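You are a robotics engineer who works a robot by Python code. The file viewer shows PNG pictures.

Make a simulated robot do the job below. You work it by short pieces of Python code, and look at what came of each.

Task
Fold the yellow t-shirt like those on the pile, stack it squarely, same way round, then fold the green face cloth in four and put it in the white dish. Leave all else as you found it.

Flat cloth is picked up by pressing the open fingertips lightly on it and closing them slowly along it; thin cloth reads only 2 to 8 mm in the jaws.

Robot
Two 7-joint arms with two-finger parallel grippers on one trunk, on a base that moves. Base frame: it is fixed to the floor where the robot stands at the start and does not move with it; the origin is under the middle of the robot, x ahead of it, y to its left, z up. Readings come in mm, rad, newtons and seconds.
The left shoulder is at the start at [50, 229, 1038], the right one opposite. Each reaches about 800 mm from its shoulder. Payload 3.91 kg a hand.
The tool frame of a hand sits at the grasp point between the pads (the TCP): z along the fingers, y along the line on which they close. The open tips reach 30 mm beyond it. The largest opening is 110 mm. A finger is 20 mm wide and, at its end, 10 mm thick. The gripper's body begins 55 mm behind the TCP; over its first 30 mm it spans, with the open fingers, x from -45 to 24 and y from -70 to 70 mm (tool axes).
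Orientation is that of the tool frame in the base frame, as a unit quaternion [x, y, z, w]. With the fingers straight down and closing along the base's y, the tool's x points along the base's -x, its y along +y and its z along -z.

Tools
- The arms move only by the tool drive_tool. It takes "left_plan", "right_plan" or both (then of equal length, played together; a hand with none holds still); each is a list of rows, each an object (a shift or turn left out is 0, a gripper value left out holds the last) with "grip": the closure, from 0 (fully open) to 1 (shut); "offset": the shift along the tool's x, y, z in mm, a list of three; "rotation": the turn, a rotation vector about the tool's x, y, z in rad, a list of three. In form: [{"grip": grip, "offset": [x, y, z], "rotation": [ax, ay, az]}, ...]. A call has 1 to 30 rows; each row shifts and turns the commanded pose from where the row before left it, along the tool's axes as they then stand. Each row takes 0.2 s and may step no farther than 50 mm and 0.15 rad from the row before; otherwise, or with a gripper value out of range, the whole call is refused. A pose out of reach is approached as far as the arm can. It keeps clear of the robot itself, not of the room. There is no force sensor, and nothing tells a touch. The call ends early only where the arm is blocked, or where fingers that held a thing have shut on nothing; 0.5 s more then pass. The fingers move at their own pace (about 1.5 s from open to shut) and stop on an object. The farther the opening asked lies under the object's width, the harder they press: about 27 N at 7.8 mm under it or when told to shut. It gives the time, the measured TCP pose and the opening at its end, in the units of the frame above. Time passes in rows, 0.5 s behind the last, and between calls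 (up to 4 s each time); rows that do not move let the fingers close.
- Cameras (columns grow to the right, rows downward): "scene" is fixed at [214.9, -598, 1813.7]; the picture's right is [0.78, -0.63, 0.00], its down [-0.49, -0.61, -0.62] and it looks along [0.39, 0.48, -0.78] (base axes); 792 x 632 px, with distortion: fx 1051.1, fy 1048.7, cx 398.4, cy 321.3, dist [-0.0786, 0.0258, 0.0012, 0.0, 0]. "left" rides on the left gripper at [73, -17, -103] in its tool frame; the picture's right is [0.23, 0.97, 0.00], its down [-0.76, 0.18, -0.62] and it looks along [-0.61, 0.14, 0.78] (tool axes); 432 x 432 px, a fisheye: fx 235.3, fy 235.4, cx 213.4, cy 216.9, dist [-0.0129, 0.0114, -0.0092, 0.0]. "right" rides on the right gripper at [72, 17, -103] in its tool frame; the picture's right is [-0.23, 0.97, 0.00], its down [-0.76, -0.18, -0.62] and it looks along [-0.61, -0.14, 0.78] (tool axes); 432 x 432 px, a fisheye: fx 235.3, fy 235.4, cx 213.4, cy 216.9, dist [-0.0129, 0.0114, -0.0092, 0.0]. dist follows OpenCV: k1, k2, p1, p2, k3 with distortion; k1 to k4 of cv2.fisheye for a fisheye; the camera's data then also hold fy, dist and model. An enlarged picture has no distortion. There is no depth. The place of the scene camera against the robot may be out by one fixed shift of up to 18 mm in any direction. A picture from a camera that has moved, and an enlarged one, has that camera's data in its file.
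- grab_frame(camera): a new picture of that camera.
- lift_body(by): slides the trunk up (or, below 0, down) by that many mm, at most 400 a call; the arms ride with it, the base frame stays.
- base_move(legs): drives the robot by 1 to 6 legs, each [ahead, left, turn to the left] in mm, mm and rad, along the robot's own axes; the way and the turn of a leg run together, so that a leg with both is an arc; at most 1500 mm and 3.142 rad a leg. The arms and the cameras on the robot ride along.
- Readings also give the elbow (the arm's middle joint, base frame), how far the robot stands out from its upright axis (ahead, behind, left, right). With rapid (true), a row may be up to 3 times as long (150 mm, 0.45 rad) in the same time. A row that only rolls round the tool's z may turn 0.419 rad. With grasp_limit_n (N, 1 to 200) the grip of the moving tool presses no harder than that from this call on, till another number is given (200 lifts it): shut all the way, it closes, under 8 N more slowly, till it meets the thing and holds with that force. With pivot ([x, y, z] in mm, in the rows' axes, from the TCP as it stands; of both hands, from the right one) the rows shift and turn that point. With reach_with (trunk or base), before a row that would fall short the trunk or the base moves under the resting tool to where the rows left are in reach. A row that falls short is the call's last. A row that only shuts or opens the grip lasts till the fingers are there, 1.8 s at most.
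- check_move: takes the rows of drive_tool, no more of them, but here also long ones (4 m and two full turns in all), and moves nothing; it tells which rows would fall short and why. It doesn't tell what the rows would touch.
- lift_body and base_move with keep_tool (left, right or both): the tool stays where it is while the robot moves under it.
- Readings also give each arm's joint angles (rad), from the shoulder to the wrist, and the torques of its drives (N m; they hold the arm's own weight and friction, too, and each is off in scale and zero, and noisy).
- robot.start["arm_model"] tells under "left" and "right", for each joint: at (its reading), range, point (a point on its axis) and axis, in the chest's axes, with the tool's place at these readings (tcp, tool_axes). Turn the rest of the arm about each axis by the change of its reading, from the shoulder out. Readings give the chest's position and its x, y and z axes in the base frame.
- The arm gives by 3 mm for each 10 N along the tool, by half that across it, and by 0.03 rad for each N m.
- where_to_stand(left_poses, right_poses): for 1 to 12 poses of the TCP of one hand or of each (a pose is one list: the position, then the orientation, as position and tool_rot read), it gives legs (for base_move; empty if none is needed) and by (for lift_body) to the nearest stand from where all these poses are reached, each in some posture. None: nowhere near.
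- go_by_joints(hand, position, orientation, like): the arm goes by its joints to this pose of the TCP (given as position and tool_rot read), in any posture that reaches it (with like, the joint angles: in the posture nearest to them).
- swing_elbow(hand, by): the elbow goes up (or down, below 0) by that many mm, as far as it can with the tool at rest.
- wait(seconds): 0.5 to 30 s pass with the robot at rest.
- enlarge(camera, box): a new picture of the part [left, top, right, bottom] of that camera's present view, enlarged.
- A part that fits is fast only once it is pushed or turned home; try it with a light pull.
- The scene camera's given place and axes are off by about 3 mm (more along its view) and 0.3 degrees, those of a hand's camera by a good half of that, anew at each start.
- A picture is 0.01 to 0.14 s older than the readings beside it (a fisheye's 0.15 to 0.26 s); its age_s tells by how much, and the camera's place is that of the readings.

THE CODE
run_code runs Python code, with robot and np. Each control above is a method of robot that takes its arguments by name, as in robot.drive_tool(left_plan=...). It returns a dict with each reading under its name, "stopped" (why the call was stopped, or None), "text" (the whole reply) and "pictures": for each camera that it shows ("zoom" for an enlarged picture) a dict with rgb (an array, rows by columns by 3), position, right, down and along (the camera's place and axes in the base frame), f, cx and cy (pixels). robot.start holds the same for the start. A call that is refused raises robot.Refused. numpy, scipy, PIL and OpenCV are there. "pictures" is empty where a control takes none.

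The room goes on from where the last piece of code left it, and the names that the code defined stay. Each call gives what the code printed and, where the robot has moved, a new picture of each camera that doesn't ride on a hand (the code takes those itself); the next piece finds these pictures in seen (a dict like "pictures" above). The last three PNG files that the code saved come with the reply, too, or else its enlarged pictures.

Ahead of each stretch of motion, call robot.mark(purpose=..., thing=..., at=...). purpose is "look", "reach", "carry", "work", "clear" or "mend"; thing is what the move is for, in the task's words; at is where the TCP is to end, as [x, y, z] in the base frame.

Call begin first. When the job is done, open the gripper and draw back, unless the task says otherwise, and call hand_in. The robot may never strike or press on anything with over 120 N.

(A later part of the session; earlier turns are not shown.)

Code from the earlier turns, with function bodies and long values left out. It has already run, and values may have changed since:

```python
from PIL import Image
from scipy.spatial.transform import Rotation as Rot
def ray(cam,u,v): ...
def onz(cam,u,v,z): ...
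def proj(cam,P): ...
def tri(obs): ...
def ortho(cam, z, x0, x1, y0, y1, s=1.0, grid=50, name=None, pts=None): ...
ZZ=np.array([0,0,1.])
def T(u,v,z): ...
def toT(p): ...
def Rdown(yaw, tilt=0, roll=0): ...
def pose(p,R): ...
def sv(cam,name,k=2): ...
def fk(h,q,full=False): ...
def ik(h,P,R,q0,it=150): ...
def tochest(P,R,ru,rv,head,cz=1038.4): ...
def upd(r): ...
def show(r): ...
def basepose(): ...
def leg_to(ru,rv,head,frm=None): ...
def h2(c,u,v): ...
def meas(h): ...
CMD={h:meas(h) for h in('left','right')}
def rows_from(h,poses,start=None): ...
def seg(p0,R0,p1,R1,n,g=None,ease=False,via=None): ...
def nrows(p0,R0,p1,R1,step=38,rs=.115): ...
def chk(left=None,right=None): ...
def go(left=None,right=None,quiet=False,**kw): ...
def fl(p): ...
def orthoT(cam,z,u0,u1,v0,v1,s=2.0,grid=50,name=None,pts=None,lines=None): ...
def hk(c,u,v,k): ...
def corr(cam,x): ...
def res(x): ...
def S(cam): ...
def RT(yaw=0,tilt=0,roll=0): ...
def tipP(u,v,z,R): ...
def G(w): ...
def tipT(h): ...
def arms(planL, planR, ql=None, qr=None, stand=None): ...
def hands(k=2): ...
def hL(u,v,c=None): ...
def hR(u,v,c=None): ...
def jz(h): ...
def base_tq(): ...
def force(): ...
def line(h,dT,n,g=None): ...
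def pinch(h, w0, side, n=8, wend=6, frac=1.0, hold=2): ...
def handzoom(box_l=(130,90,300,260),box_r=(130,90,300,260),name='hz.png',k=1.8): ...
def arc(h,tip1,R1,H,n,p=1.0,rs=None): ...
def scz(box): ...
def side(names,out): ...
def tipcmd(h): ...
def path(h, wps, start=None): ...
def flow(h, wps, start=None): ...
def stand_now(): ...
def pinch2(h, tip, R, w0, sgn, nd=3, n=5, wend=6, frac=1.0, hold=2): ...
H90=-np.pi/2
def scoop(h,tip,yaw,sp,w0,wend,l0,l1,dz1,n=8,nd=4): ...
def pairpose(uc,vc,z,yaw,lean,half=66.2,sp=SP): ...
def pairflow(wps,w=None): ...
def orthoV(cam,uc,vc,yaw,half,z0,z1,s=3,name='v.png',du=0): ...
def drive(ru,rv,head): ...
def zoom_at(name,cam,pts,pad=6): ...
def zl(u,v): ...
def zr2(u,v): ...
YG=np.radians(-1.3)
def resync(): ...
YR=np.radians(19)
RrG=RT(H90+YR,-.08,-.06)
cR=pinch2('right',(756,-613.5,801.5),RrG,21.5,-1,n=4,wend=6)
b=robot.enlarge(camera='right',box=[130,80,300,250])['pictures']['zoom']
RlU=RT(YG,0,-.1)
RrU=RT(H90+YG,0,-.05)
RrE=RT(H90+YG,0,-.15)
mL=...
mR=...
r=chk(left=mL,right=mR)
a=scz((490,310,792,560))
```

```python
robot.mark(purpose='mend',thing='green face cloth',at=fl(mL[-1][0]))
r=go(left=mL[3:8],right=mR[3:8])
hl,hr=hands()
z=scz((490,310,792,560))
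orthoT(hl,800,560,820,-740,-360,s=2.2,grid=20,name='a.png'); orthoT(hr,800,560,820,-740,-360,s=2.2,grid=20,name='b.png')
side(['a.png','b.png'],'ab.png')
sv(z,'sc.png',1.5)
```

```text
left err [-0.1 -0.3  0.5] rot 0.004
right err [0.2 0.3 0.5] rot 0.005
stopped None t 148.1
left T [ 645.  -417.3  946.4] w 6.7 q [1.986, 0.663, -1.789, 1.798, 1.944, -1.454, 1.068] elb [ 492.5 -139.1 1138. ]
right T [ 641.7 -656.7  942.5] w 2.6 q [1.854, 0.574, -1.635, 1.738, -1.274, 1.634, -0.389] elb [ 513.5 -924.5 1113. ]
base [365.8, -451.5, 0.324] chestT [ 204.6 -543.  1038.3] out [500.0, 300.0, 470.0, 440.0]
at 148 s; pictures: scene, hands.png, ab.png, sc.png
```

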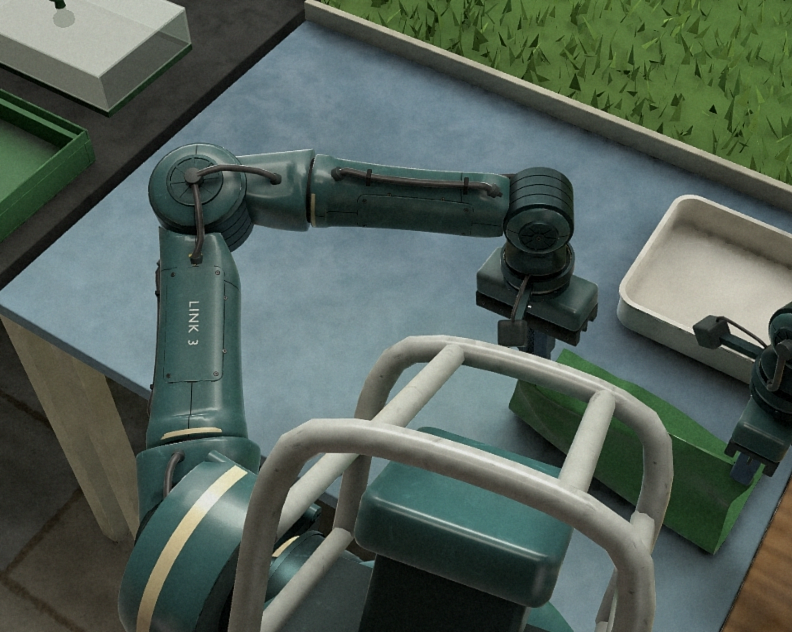

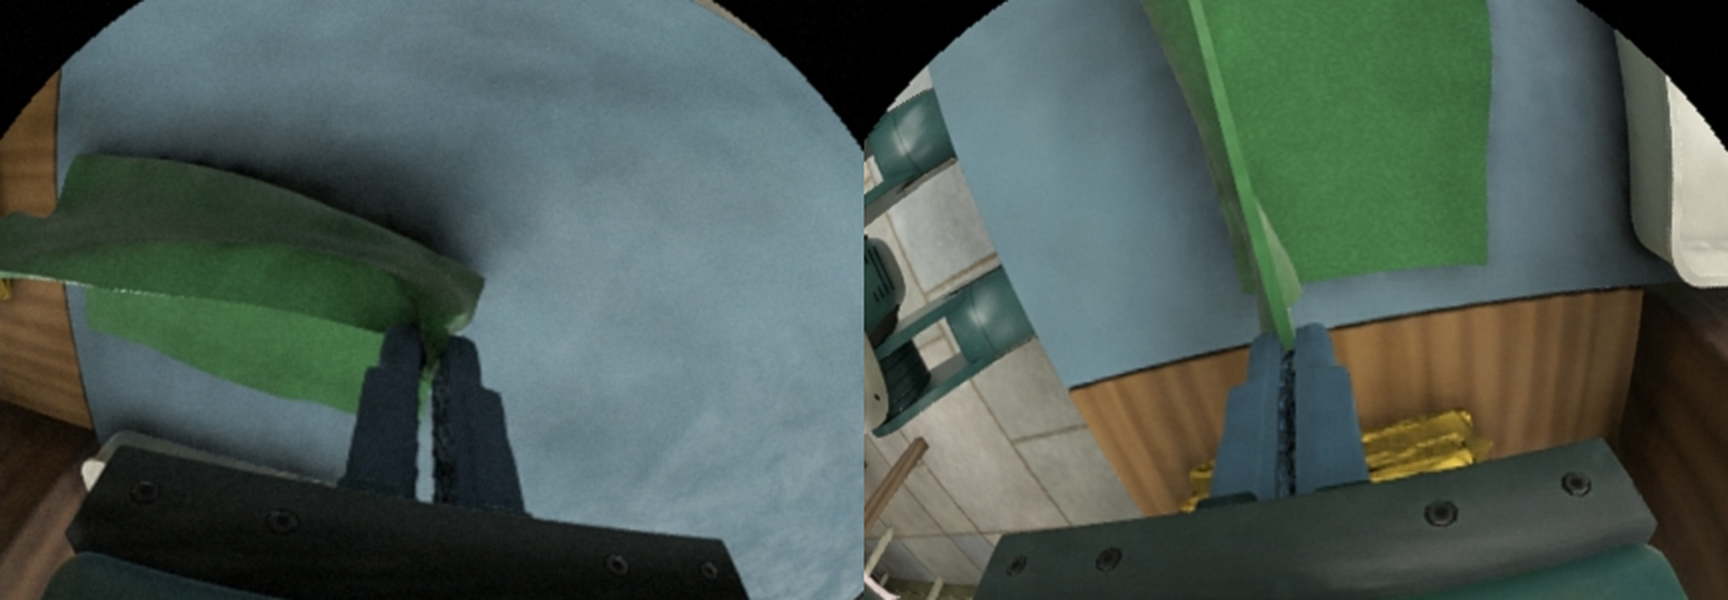

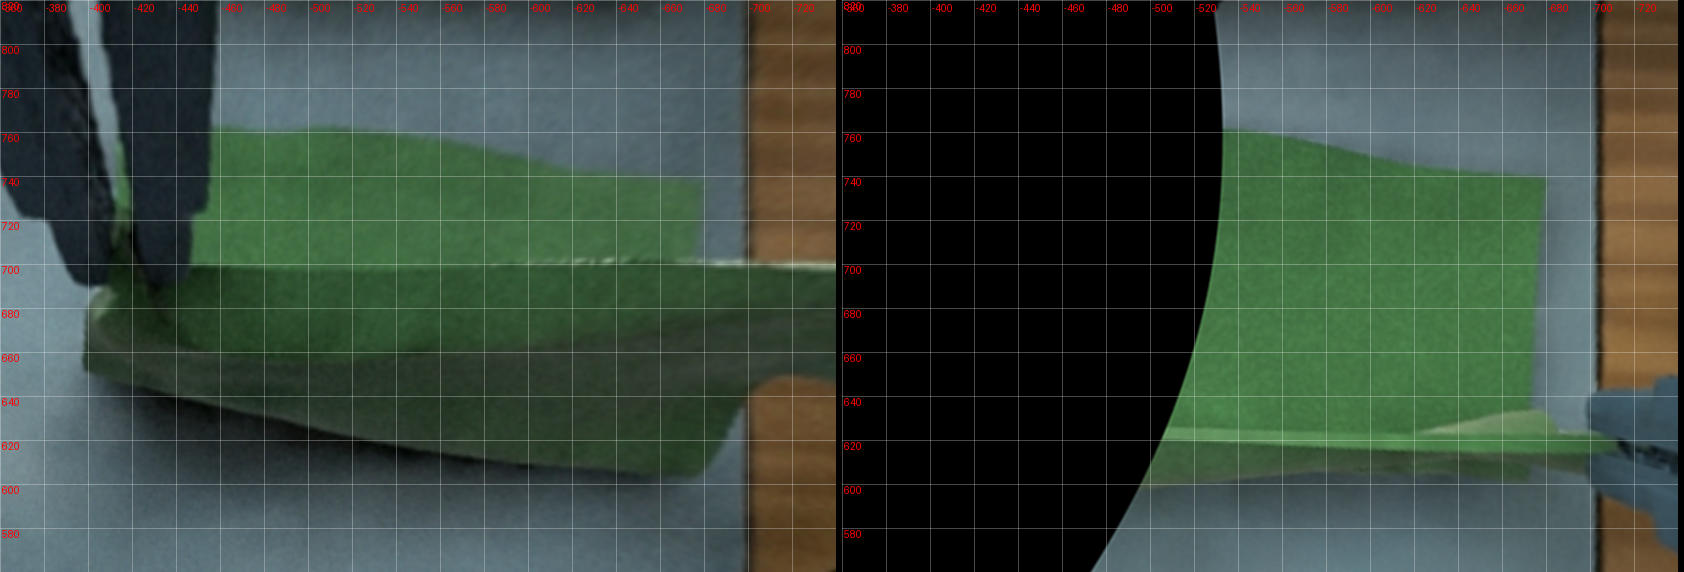

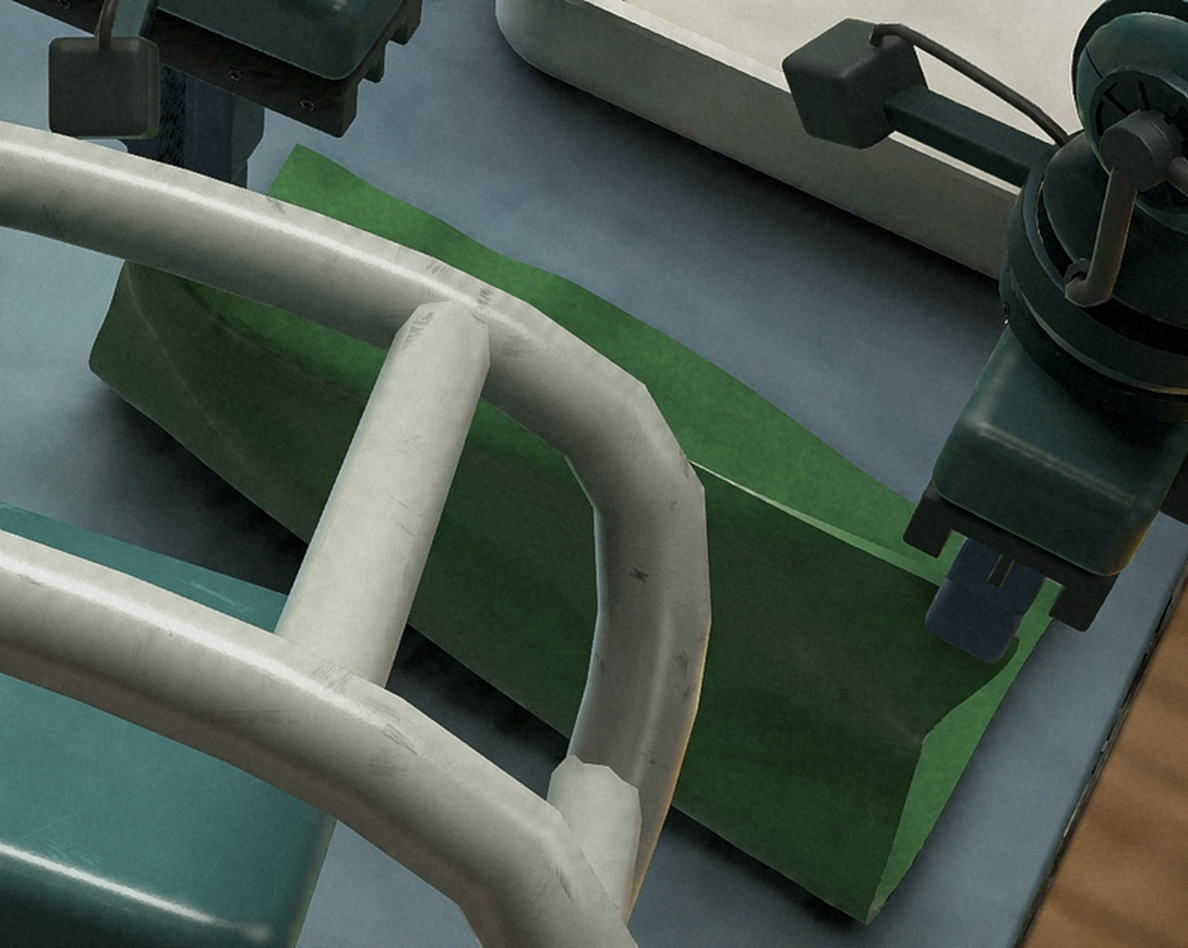

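```python
for nm,(a,b),zz in (('farL',(297,145),802),('farR',(1060,588),802),('nearL',(91,367),805),('nearR',(868,922),805),('mid',(560,275),802)):
    print(nm,toT(onz(*hk(z,a,b,1.5),zz)).round(1))
orthoT(z,802,560,820,-740,-360,s=2.4,grid=20,name='a.png')
a,b=handzoom((150,100,290,240),(150,100,290,240))
print([np.round(Rot.from_matrix(RT(0,0,0).T@x[1]).as_rotvec(),2) for x in (mL[7],mL[12],mL[-1])])
print([np.round(Rot.from_matrix(RT(H90,0,0).T@x[1]).as_rotvec(),2) for x in (mR[7],mR[12],mR[-1])])
```

```text
farL [ 761.7 -414.   802. ]
farR [ 734.2 -678.1  802. ]
nearL [ 649.7 -399.1  805. ]
nearR [ 601.4 -669.6  805. ]
mid [ 759.6 -506.5  802. ]
[array([0.1 , 0.  , 0.02]), array([0.1 , 0.  , 0.02]), array([0.1 , 0.  , 0.02])]
[array([0.05, 0.  , 0.02]), array([0.12, 0.  , 0.02]), array([0.15, 0.  , 0.02])]
at 148 s; pictures: a.png, hz.png
```

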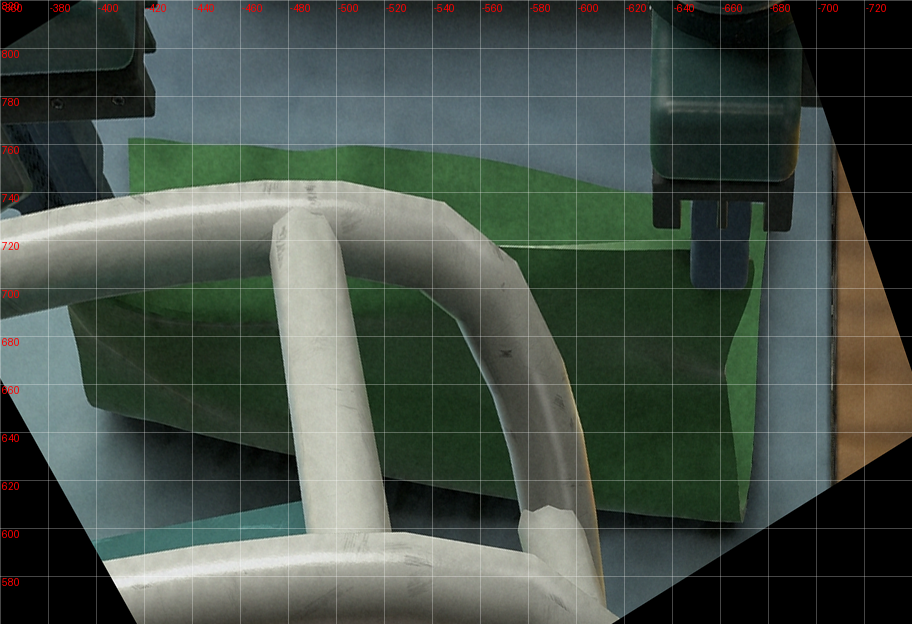

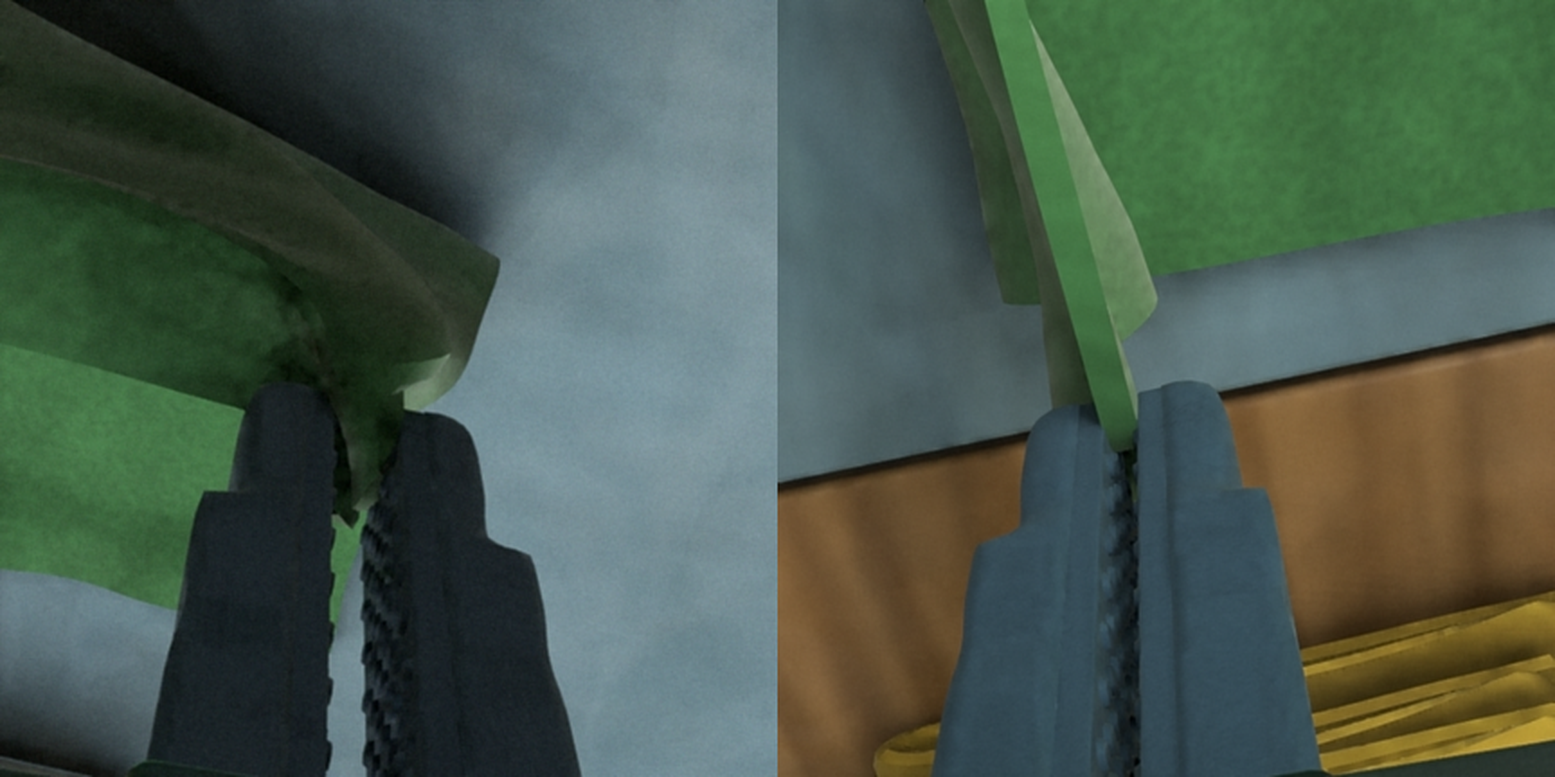

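```python
Y2=np.radians(-5.4)
RL=RT(Y2,0,0.1); print(np.round(Rot.from_matrix(CMD['left'][1].T@RL).as_rotvec(),3))
RR=RT(H90+Y2,0,0.15); print(np.round(Rot.from_matrix(CMD['right'][1].T@RR).as_rotvec(),3))
RLm=RT(np.radians(-4),0,0.1); RRm=RT(H90+np.radians(-4),0,0.1)
nL=flow('left',[(3,(690,-424,898),RLm,None),(6,(732,-429,860),RL,None),(9,(756,-432,812),RL,None)])
nR=flow('right',[(3,(670,-660,890),RRm,None),(6,(703,-663,853),RR,None),(9,(724,-665,812),RR,None)])
r=chk(left=nL,right=nR)
```

```text
[-0.2   -0.     0.072]
[-0.2   -0.004  0.072]
left_plan 9 max step 19.9 0.068
right_plan 9 max step 17.1 0.052
every row is in reach
at 148 s; pictures: scene
```

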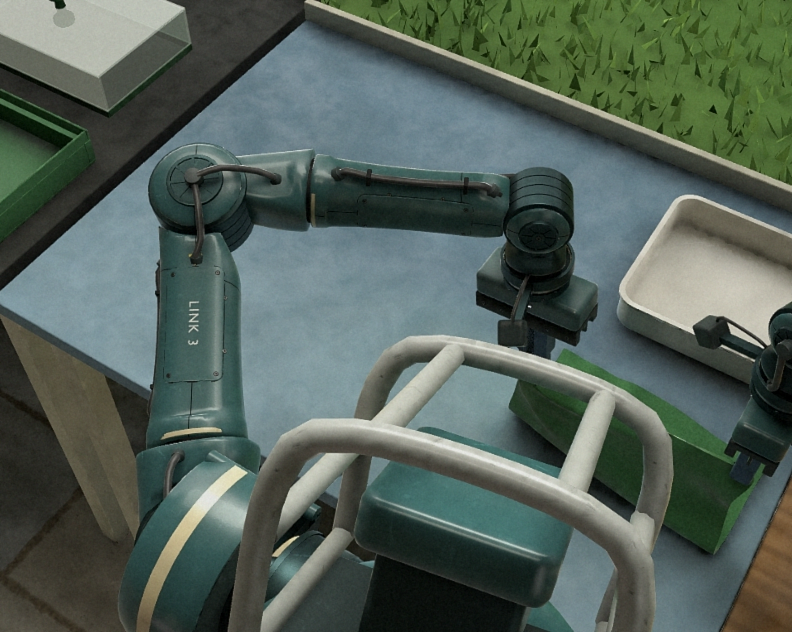

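```python
RL=RT(Y2,0,-0.1); RR=RT(H90+Y2,0,-0.15)
RLm=RT(np.radians(-4),0,-0.1); RRm=RT(H90+np.radians(-4),0,-0.1)
nL=flow('left',[(3,(690,-424,898),RLm,None),(6,(732,-429,860),RL,None),(9,(756,-432,812),RL,None)])
nR=flow('right',[(3,(670,-660,890),RRm,None),(6,(703,-663,853),RR,None),(9,(724,-665,812),RR,None)])
r=chk(left=nL,right=nR); assert 'every row' in r['text']
robot.mark(purpose='mend',thing='green face cloth',at=fl(nL[-1][0]))
r=go(left=nL,right=nR)
hl,hr=hands()
z=scz((490,310,792,560))
orthoT(hl,805,560,820,-740,-360,s=2.2,grid=20,name='a.png'); orthoT(hr,805,560,820,-740,-360,s=2.2,grid=20,name='b.png')
side(['a.png','b.png'],'ab.png')
sv(z,'sc.png',1.5)
```

```text
left_plan 9 max step 20.0 0.016
right_plan 9 max step 17.8 0.023
every row is in reach
left err [-0.1  0.7  1.2] rot 0.003
right err [ 0.2 -0.2  0.2] rot 0.005
stopped None t 150.4
left T [ 756.2 -428.3  843.1] w 3.7 q [1.731, 0.424, -1.864, 1.286, 1.854, -1.332, 0.719] elb [ 542.8 -205.1 1079. ]
right T [ 728.7 -665.6  841.9] w 2.6 q [1.656, 0.412, -1.742, 1.278, -1.337, 1.548, -0.639] elb [ 545.  -879.2 1060. ]
base [365.8, -451.5, 0.324] chestT [ 204.3 -542.7 1038.6] out [600.0, 300.0, 410.0, 400.0]
at 150 s; pictures: scene, hands.png, ab.png, sc.png
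```

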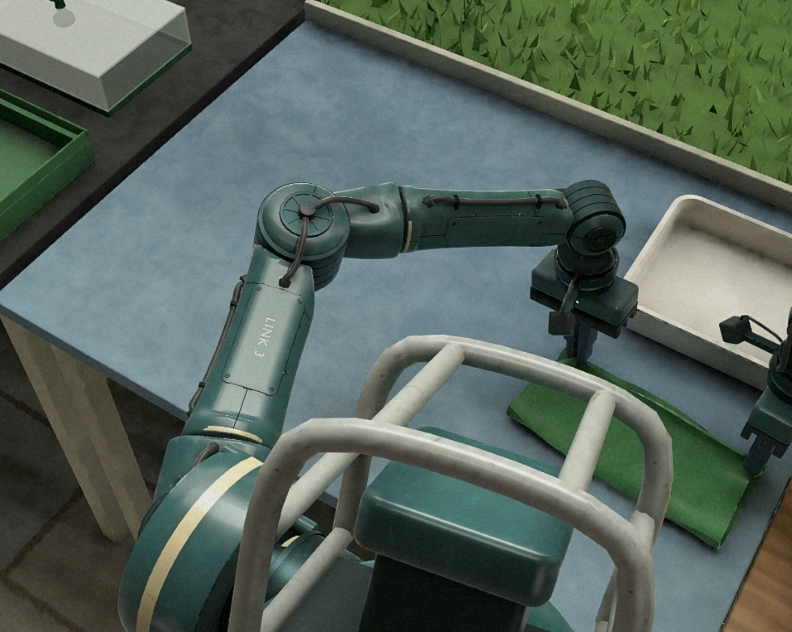

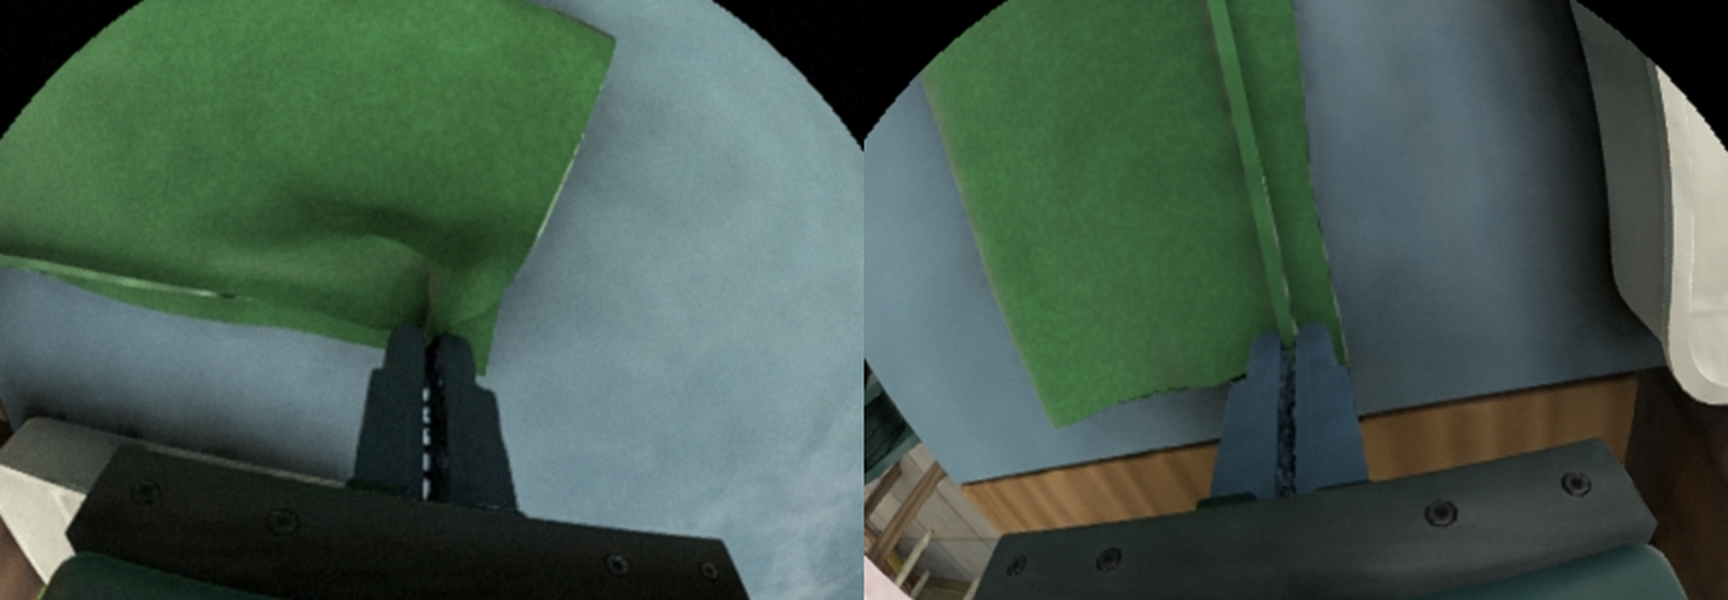

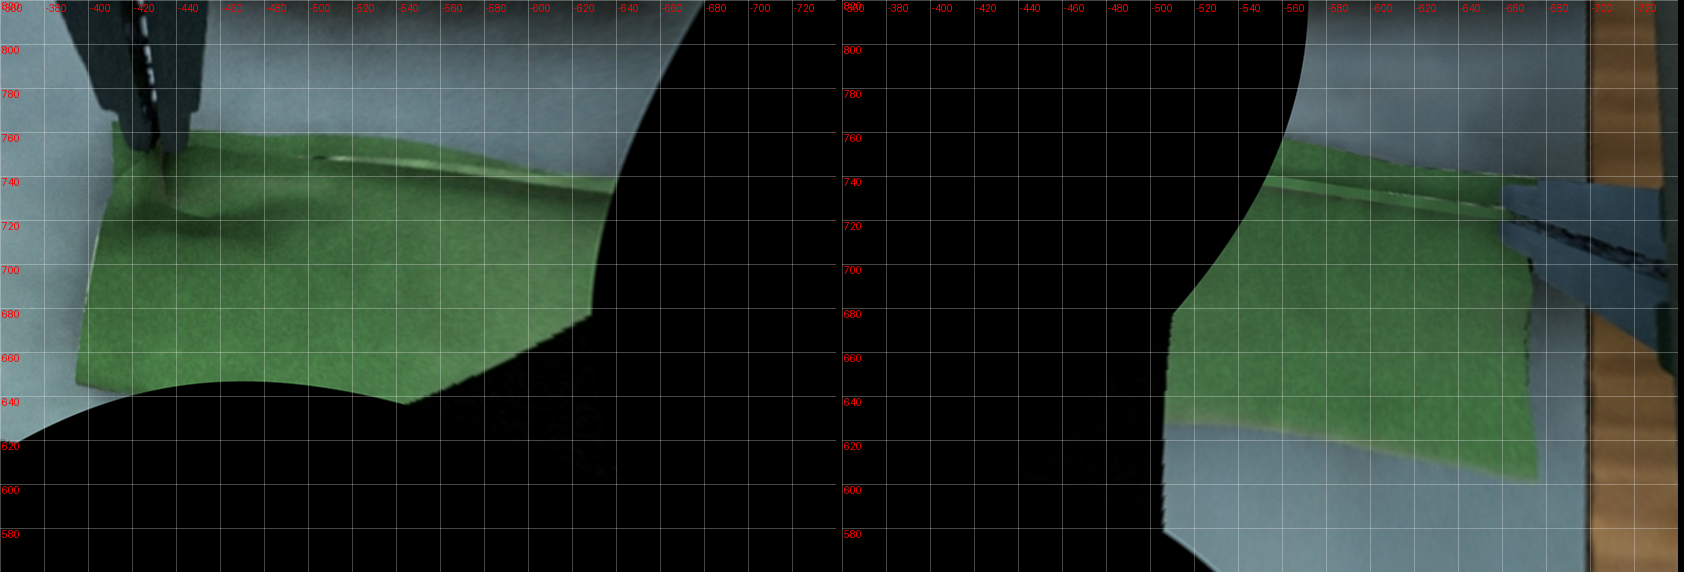

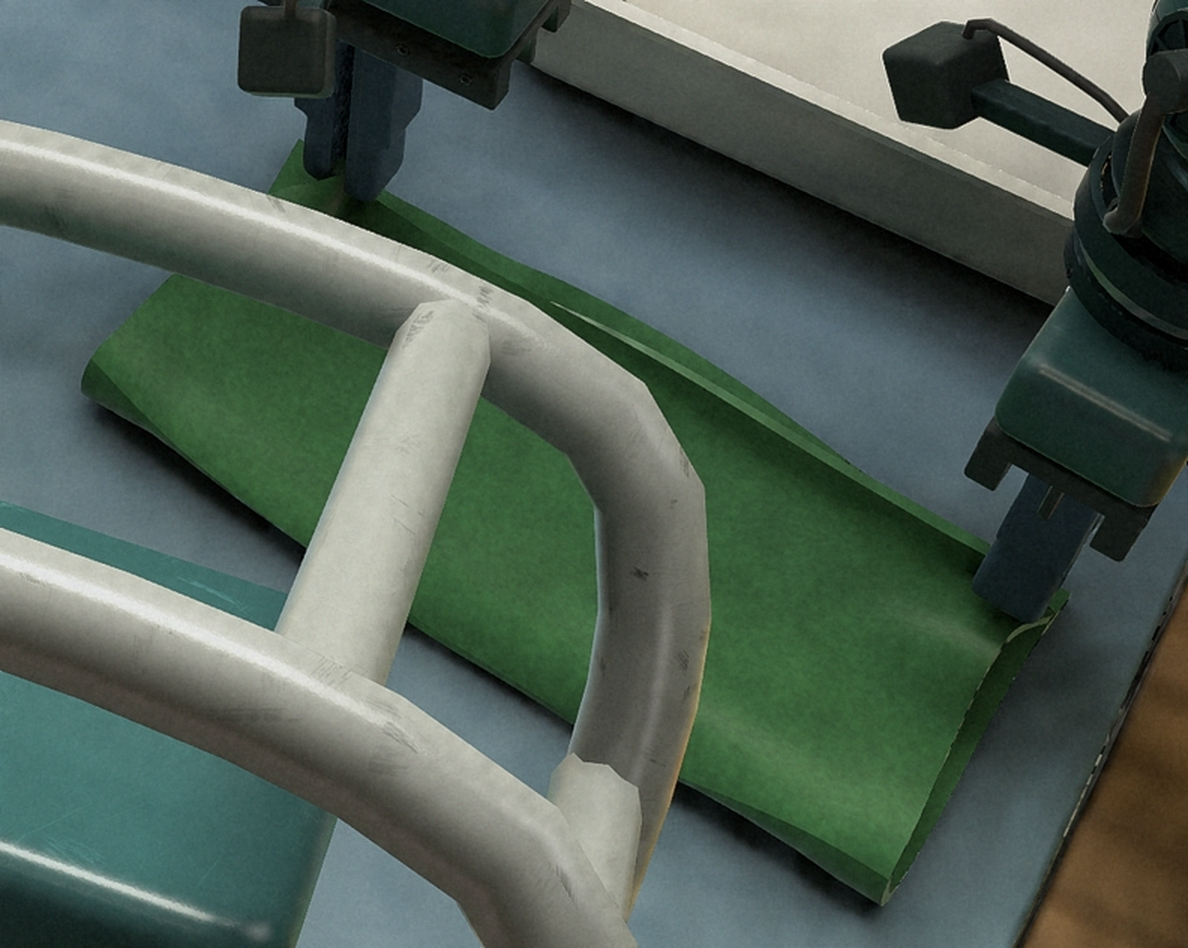

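```python
YL=np.radians(-7)
oL=flow('left',[(2,(756,-432,812),RL,14),(3,(756,-432,813),RL,22),(4,(756,-432,815),RL,24),(6,(752,-429,845),RL,30),(10,(706,-402,880),RT(YL,0,-0.09),36)])
oR=flow('right',[(2,(725,-665,812),RR,12),(3,(728,-665,814),RR,22),(4,(730,-665,817),RR,26),(6,(730,-667,850),RR,36),(10,(690,-680,935),RT(H90,0,0),60)])
r=chk(left=oL,right=oR); assert 'every row' in r['text']
robot.mark(purpose='clear',thing='green face cloth',at=fl(oL[-1][0]))
r=go(left=oL,right=oR)
hl,hr=hands()
z=scz((490,310,792,560))
orthoT(hl,805,560,820,-740,-360,s=2.2,grid=20,name='a.png'); orthoT(hr,805,560,820,-740,-360,s=2.2,grid=20,name='b.png')
side(['a.png','b.png'],'ab.png')
sv(z,'sc.png',1.5)
```

```text
left_plan 10 max step 20.0 0.007
right_plan 10 max step 29.3 0.044
every row is in reach
left err [0.3 0.3 0.8] rot 0.001
right err [-0.2 -0.7  0.8] rot 0.006
stopped None t 153.3
left T [ 706.6 -399.   910.7] w 35.5 q [1.88, 0.602, -1.826, 1.559, 1.89, -1.435, 0.789] elb [ 511.3 -155.  1115.9]
right T [ 689.8 -680.7  965.8] w 59.9 q [1.88, 0.567, -1.637, 1.573, -1.314, 1.665, -0.564] elb [ 513.2 -922.4 1121. ]
base [365.8, -451.5, 0.324] chestT [ 204.6 -543.2 1039.9] out [550.0, 300.0, 460.0, 440.0]
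at 153 s; pictures: scene, hands.png, ab.png, sc.png
```

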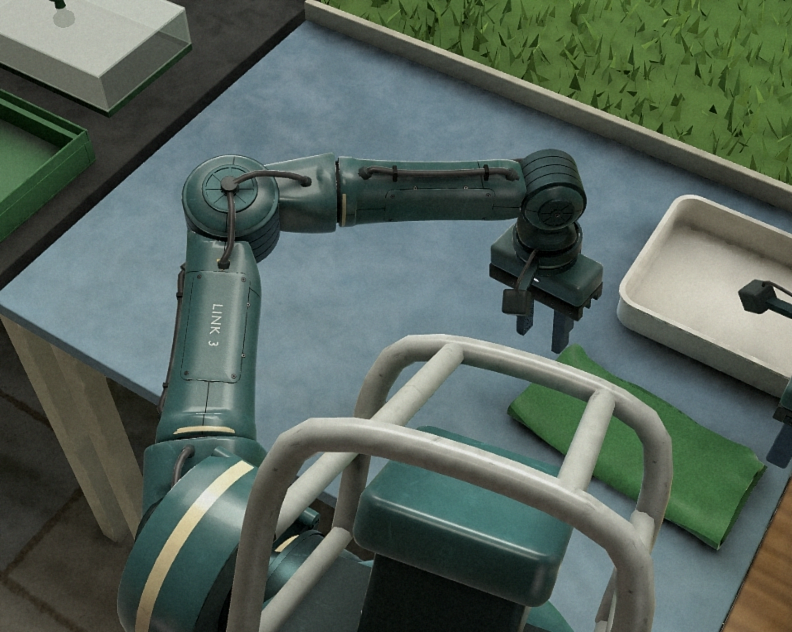

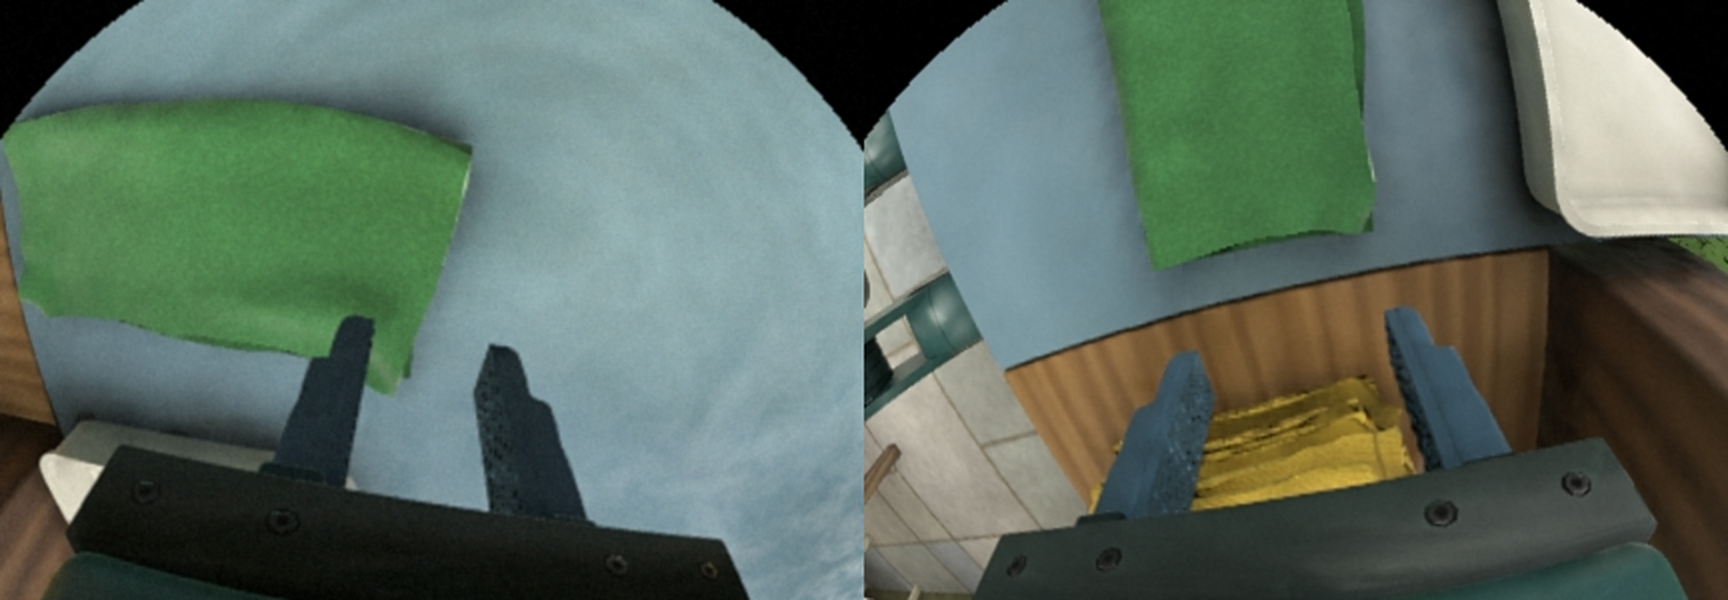

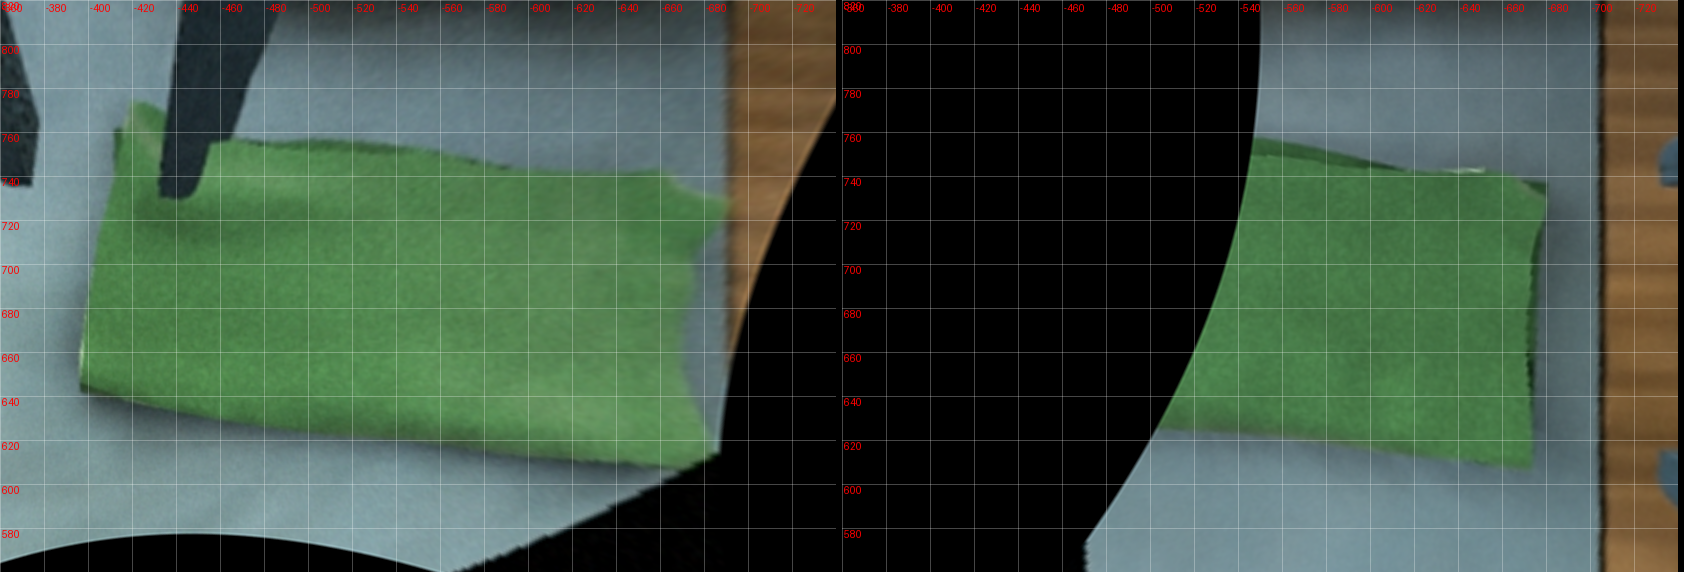

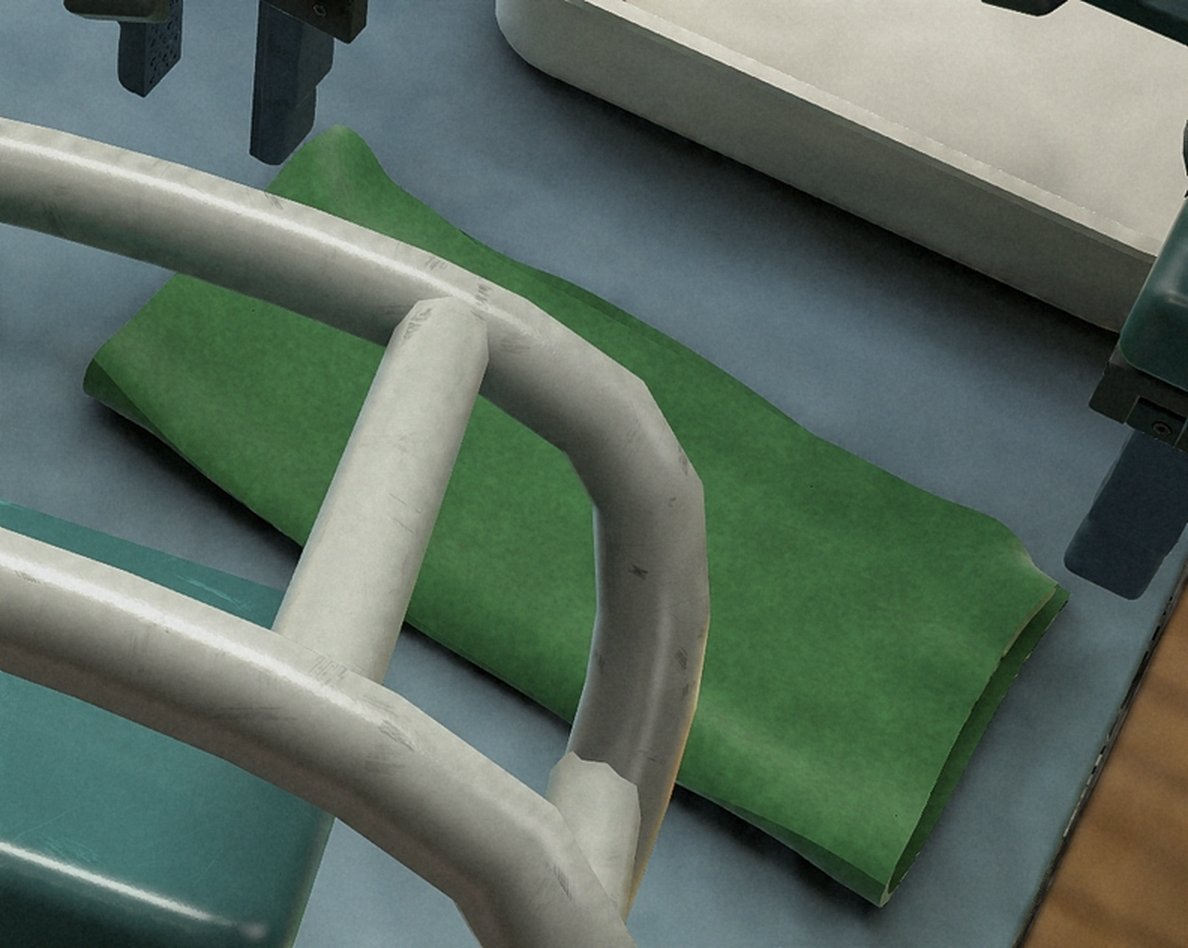

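```python
a=robot.enlarge(camera='left',box=[160,130,250,220])['pictures']['zoom']
b=robot.enlarge(camera='left',box=[180,50,270,140])['pictures']['zoom']
c=scz((545,330,625,394))
sv(a,'a.png',1.6); sv(b,'b.png',1.6); sv(c,'c.png',1.1)
side(['a.png','b.png','c.png'],'ab.png')
import os
d=robot.enlarge(camera='right',box=[130,50,290,170])['pictures']['zoom']; sv(d,'d.png',2)
Image.open('ab.png').save('ab2.png')
```

```text
at 153 s; pictures: d.png
```

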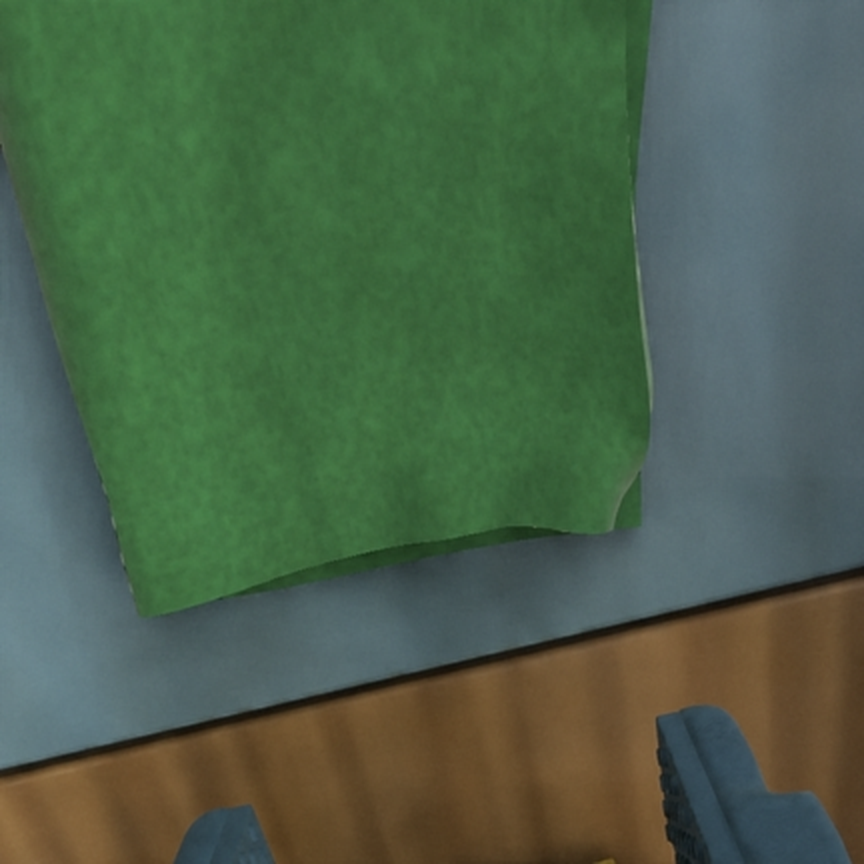

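View ab2.png

```text
The path ab2.png is not an absolute path, it should start with `/`. Maybe you meant /ab2.png?
```

```python
print(os.getcwd())
im=Image.open('ab.png'); print(im.size); im.save('left_end.png')
```

```text
/workdir/runs/start0
(2271, 695)
at 153 s; pictures: none, as the robot has not moved
```

View /workdir/runs/start0/left_end.png

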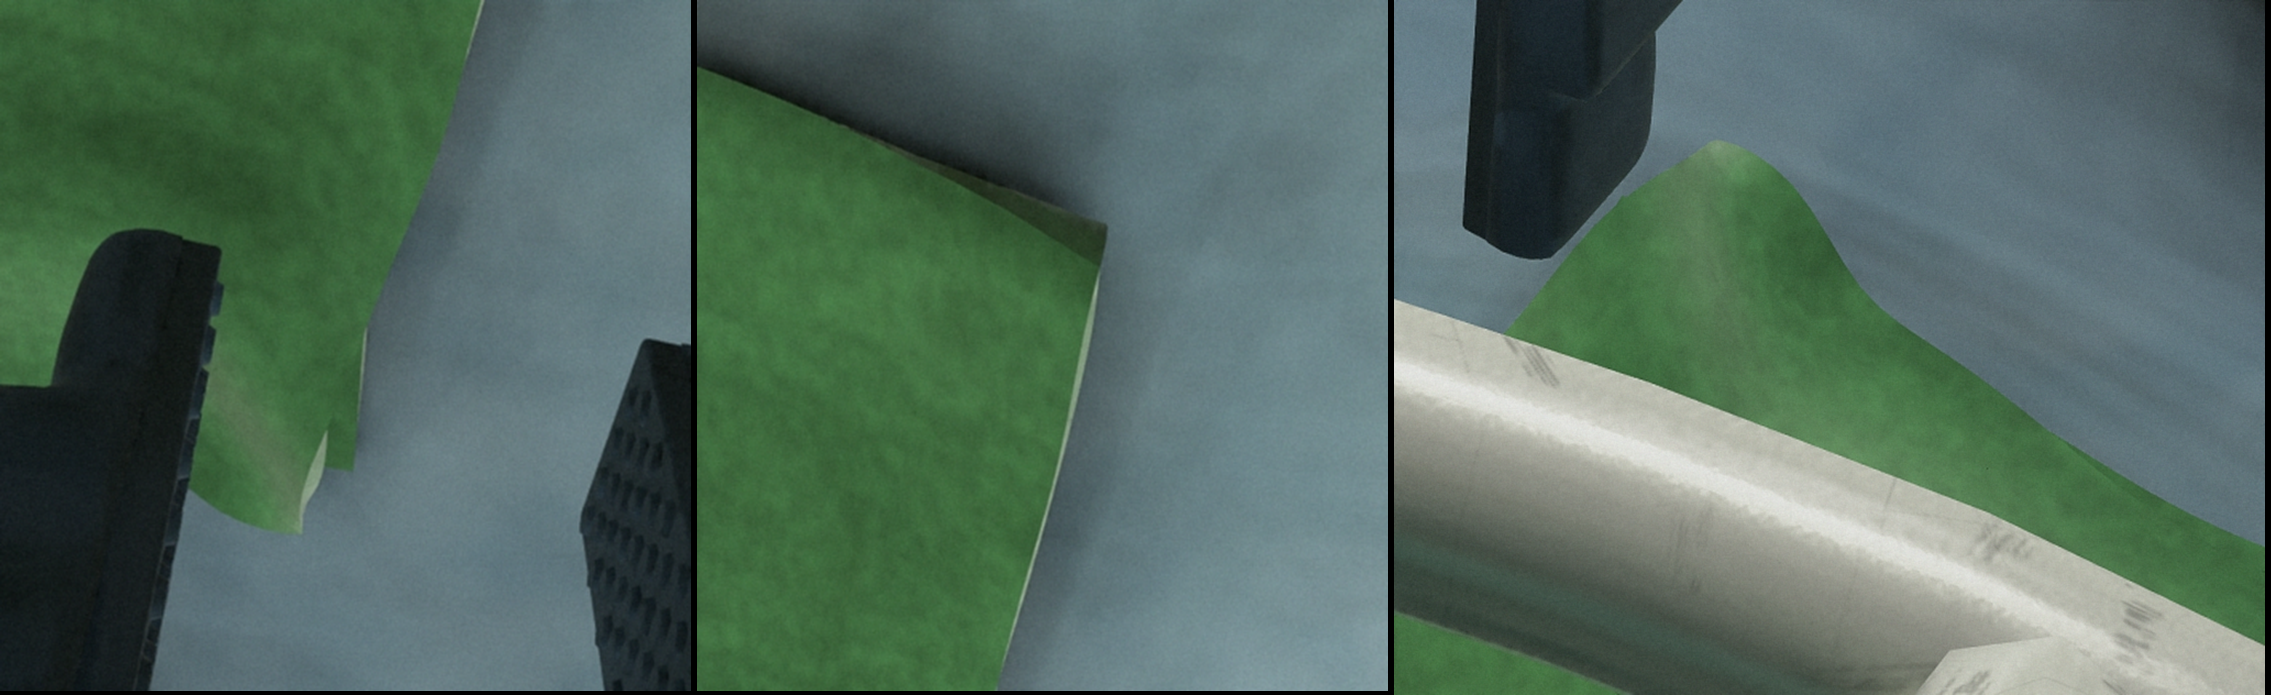

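```python
def scoop2(h,tip,yaw,sp,w0,wend,l0,l1,dz1,sgn,n=7,nd=4):
    # the finger on the tool's sgn*y side stays put
    R=RT(yaw,sp,l0); out=path(h,[(tip,R,None,nd)]); out.append((out[-1][0],R,None))
    side_=sgn*R[:,1].copy(); side_[2]=0; side_/=np.linalg.norm(side_); t0=T(*tip)
    for i in range(1,n+1):
        s=i/n; w=w0+(wend-w0)*s; R=RT(yaw,sp,l0+(l1-l0)*s)
        t=t0+side_*(w0-w)/2+ZZ*dz1*s; out.append((t-30*R[:,2],R,G(w)))
    return out+[(out[-1][0],R,1.0)]*2
# edge from the hand camera
g=orthoT(hl,805,620,790,-460,-370,s=5,grid=10,name='a.png')
m=(g[...,1].astype(int)-g[...,2].astype(int))>18
for u in (650,670,690,700,710,730,750):
    i=int((790-u)*5); j=np.argmax(m[i]); print(u, round(-370-j/5,1))
sL=scoop2('left',(702,-405,798),YL,0,36,8,-0.09,-0.22,0,-1)
pR=flow('right',[(5,(620,-760,975),RT(H90,0,0),None),(len(sL),(510,-850,990),RT(H90,0,0),None)])
r=chk(left=sL,right=pR)
```

```text
650 -396.0
670 -397.6
690 -400.4
700 -402.4
710 -404.0
730 -409.2
750 -412.2
left_plan 14 max step 20.5 0.019
right_plan 14 max step 25.3 0.0
every row is in reach
at 153 s; pictures: scene, a.png
```

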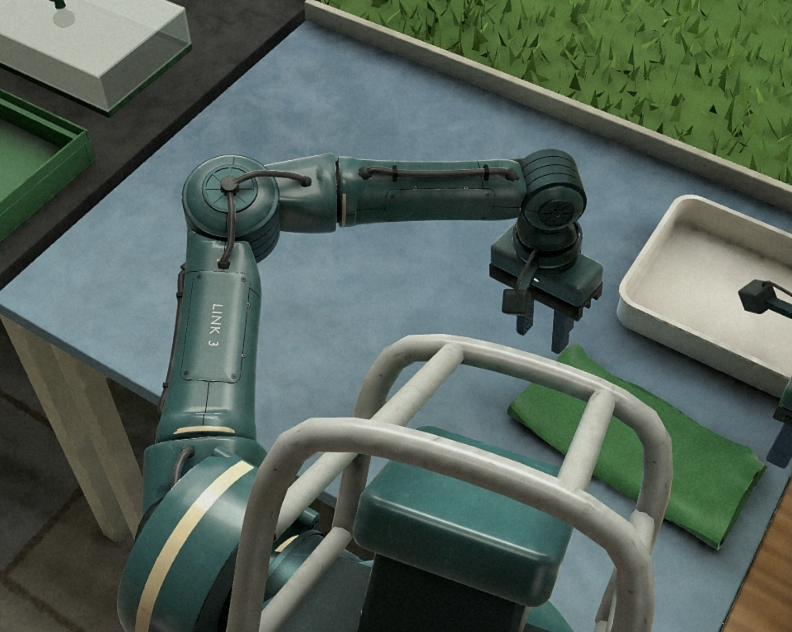

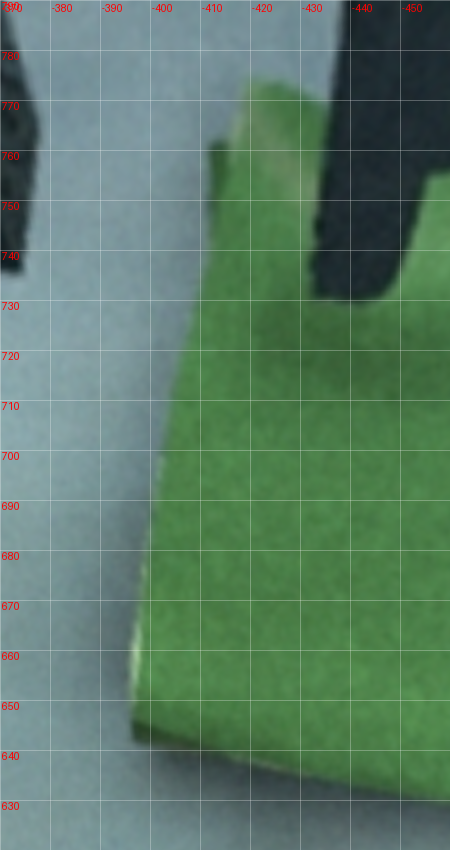

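```python
sL=scoop2('left',(701,-409,798),YL,0,36,8,-0.09,-0.22,0,-1)
r=chk(left=sL,right=pR); assert 'every row' in r['text']
robot.mark(purpose='reach',thing='green face cloth',at=fl(sL[-1][0]))
r=go(left=sL,right=pR)
print(tipT('left'),tipcmd('left'))
hl=robot.grab_frame(camera='left')['pictures']['left']
a=robot.enlarge(camera='left',box=[140,90,300,250])['pictures']['zoom']
z=scz((490,310,792,560))
sv(hl,'a.png',2); sv(a,'b.png',2); side(['a.png','b.png'],'ab.png')
sv(z,'sc.png',1.5)
```

```text
left_plan 14 max step 20.6 0.019
right_plan 14 max step 25.3 0.0
every row is in reach
left err [0.6 1.5 2.9] rot 0.004
right err [-0.6 -0.3  0.4] rot 0.005
stopped None t 156.5
left T [ 700.7 -414.9  830.2] w 8.9 q [1.712, 0.628, -1.847, 1.59, 1.845, -1.223, 0.768] elb [ 515.8 -148.2 1071. ]
right T [ 509.4 -850.3 1020.4] w 59.9 q [2.086, 1.309, -1.487, 2.182, -1.107, 1.951, -0.602] elb [  338.7 -1066.9  1090.1]
base [365.8, -451.6, 0.324] chestT [ 204.  -543.1 1039.4] out [550.0, 300.0, 460.0, 590.0]
[ 699.8 -421.4  800.9] [ 699.3 -422.9  798. ]
at 157 s; pictures: scene, ab.png, sc.png
```

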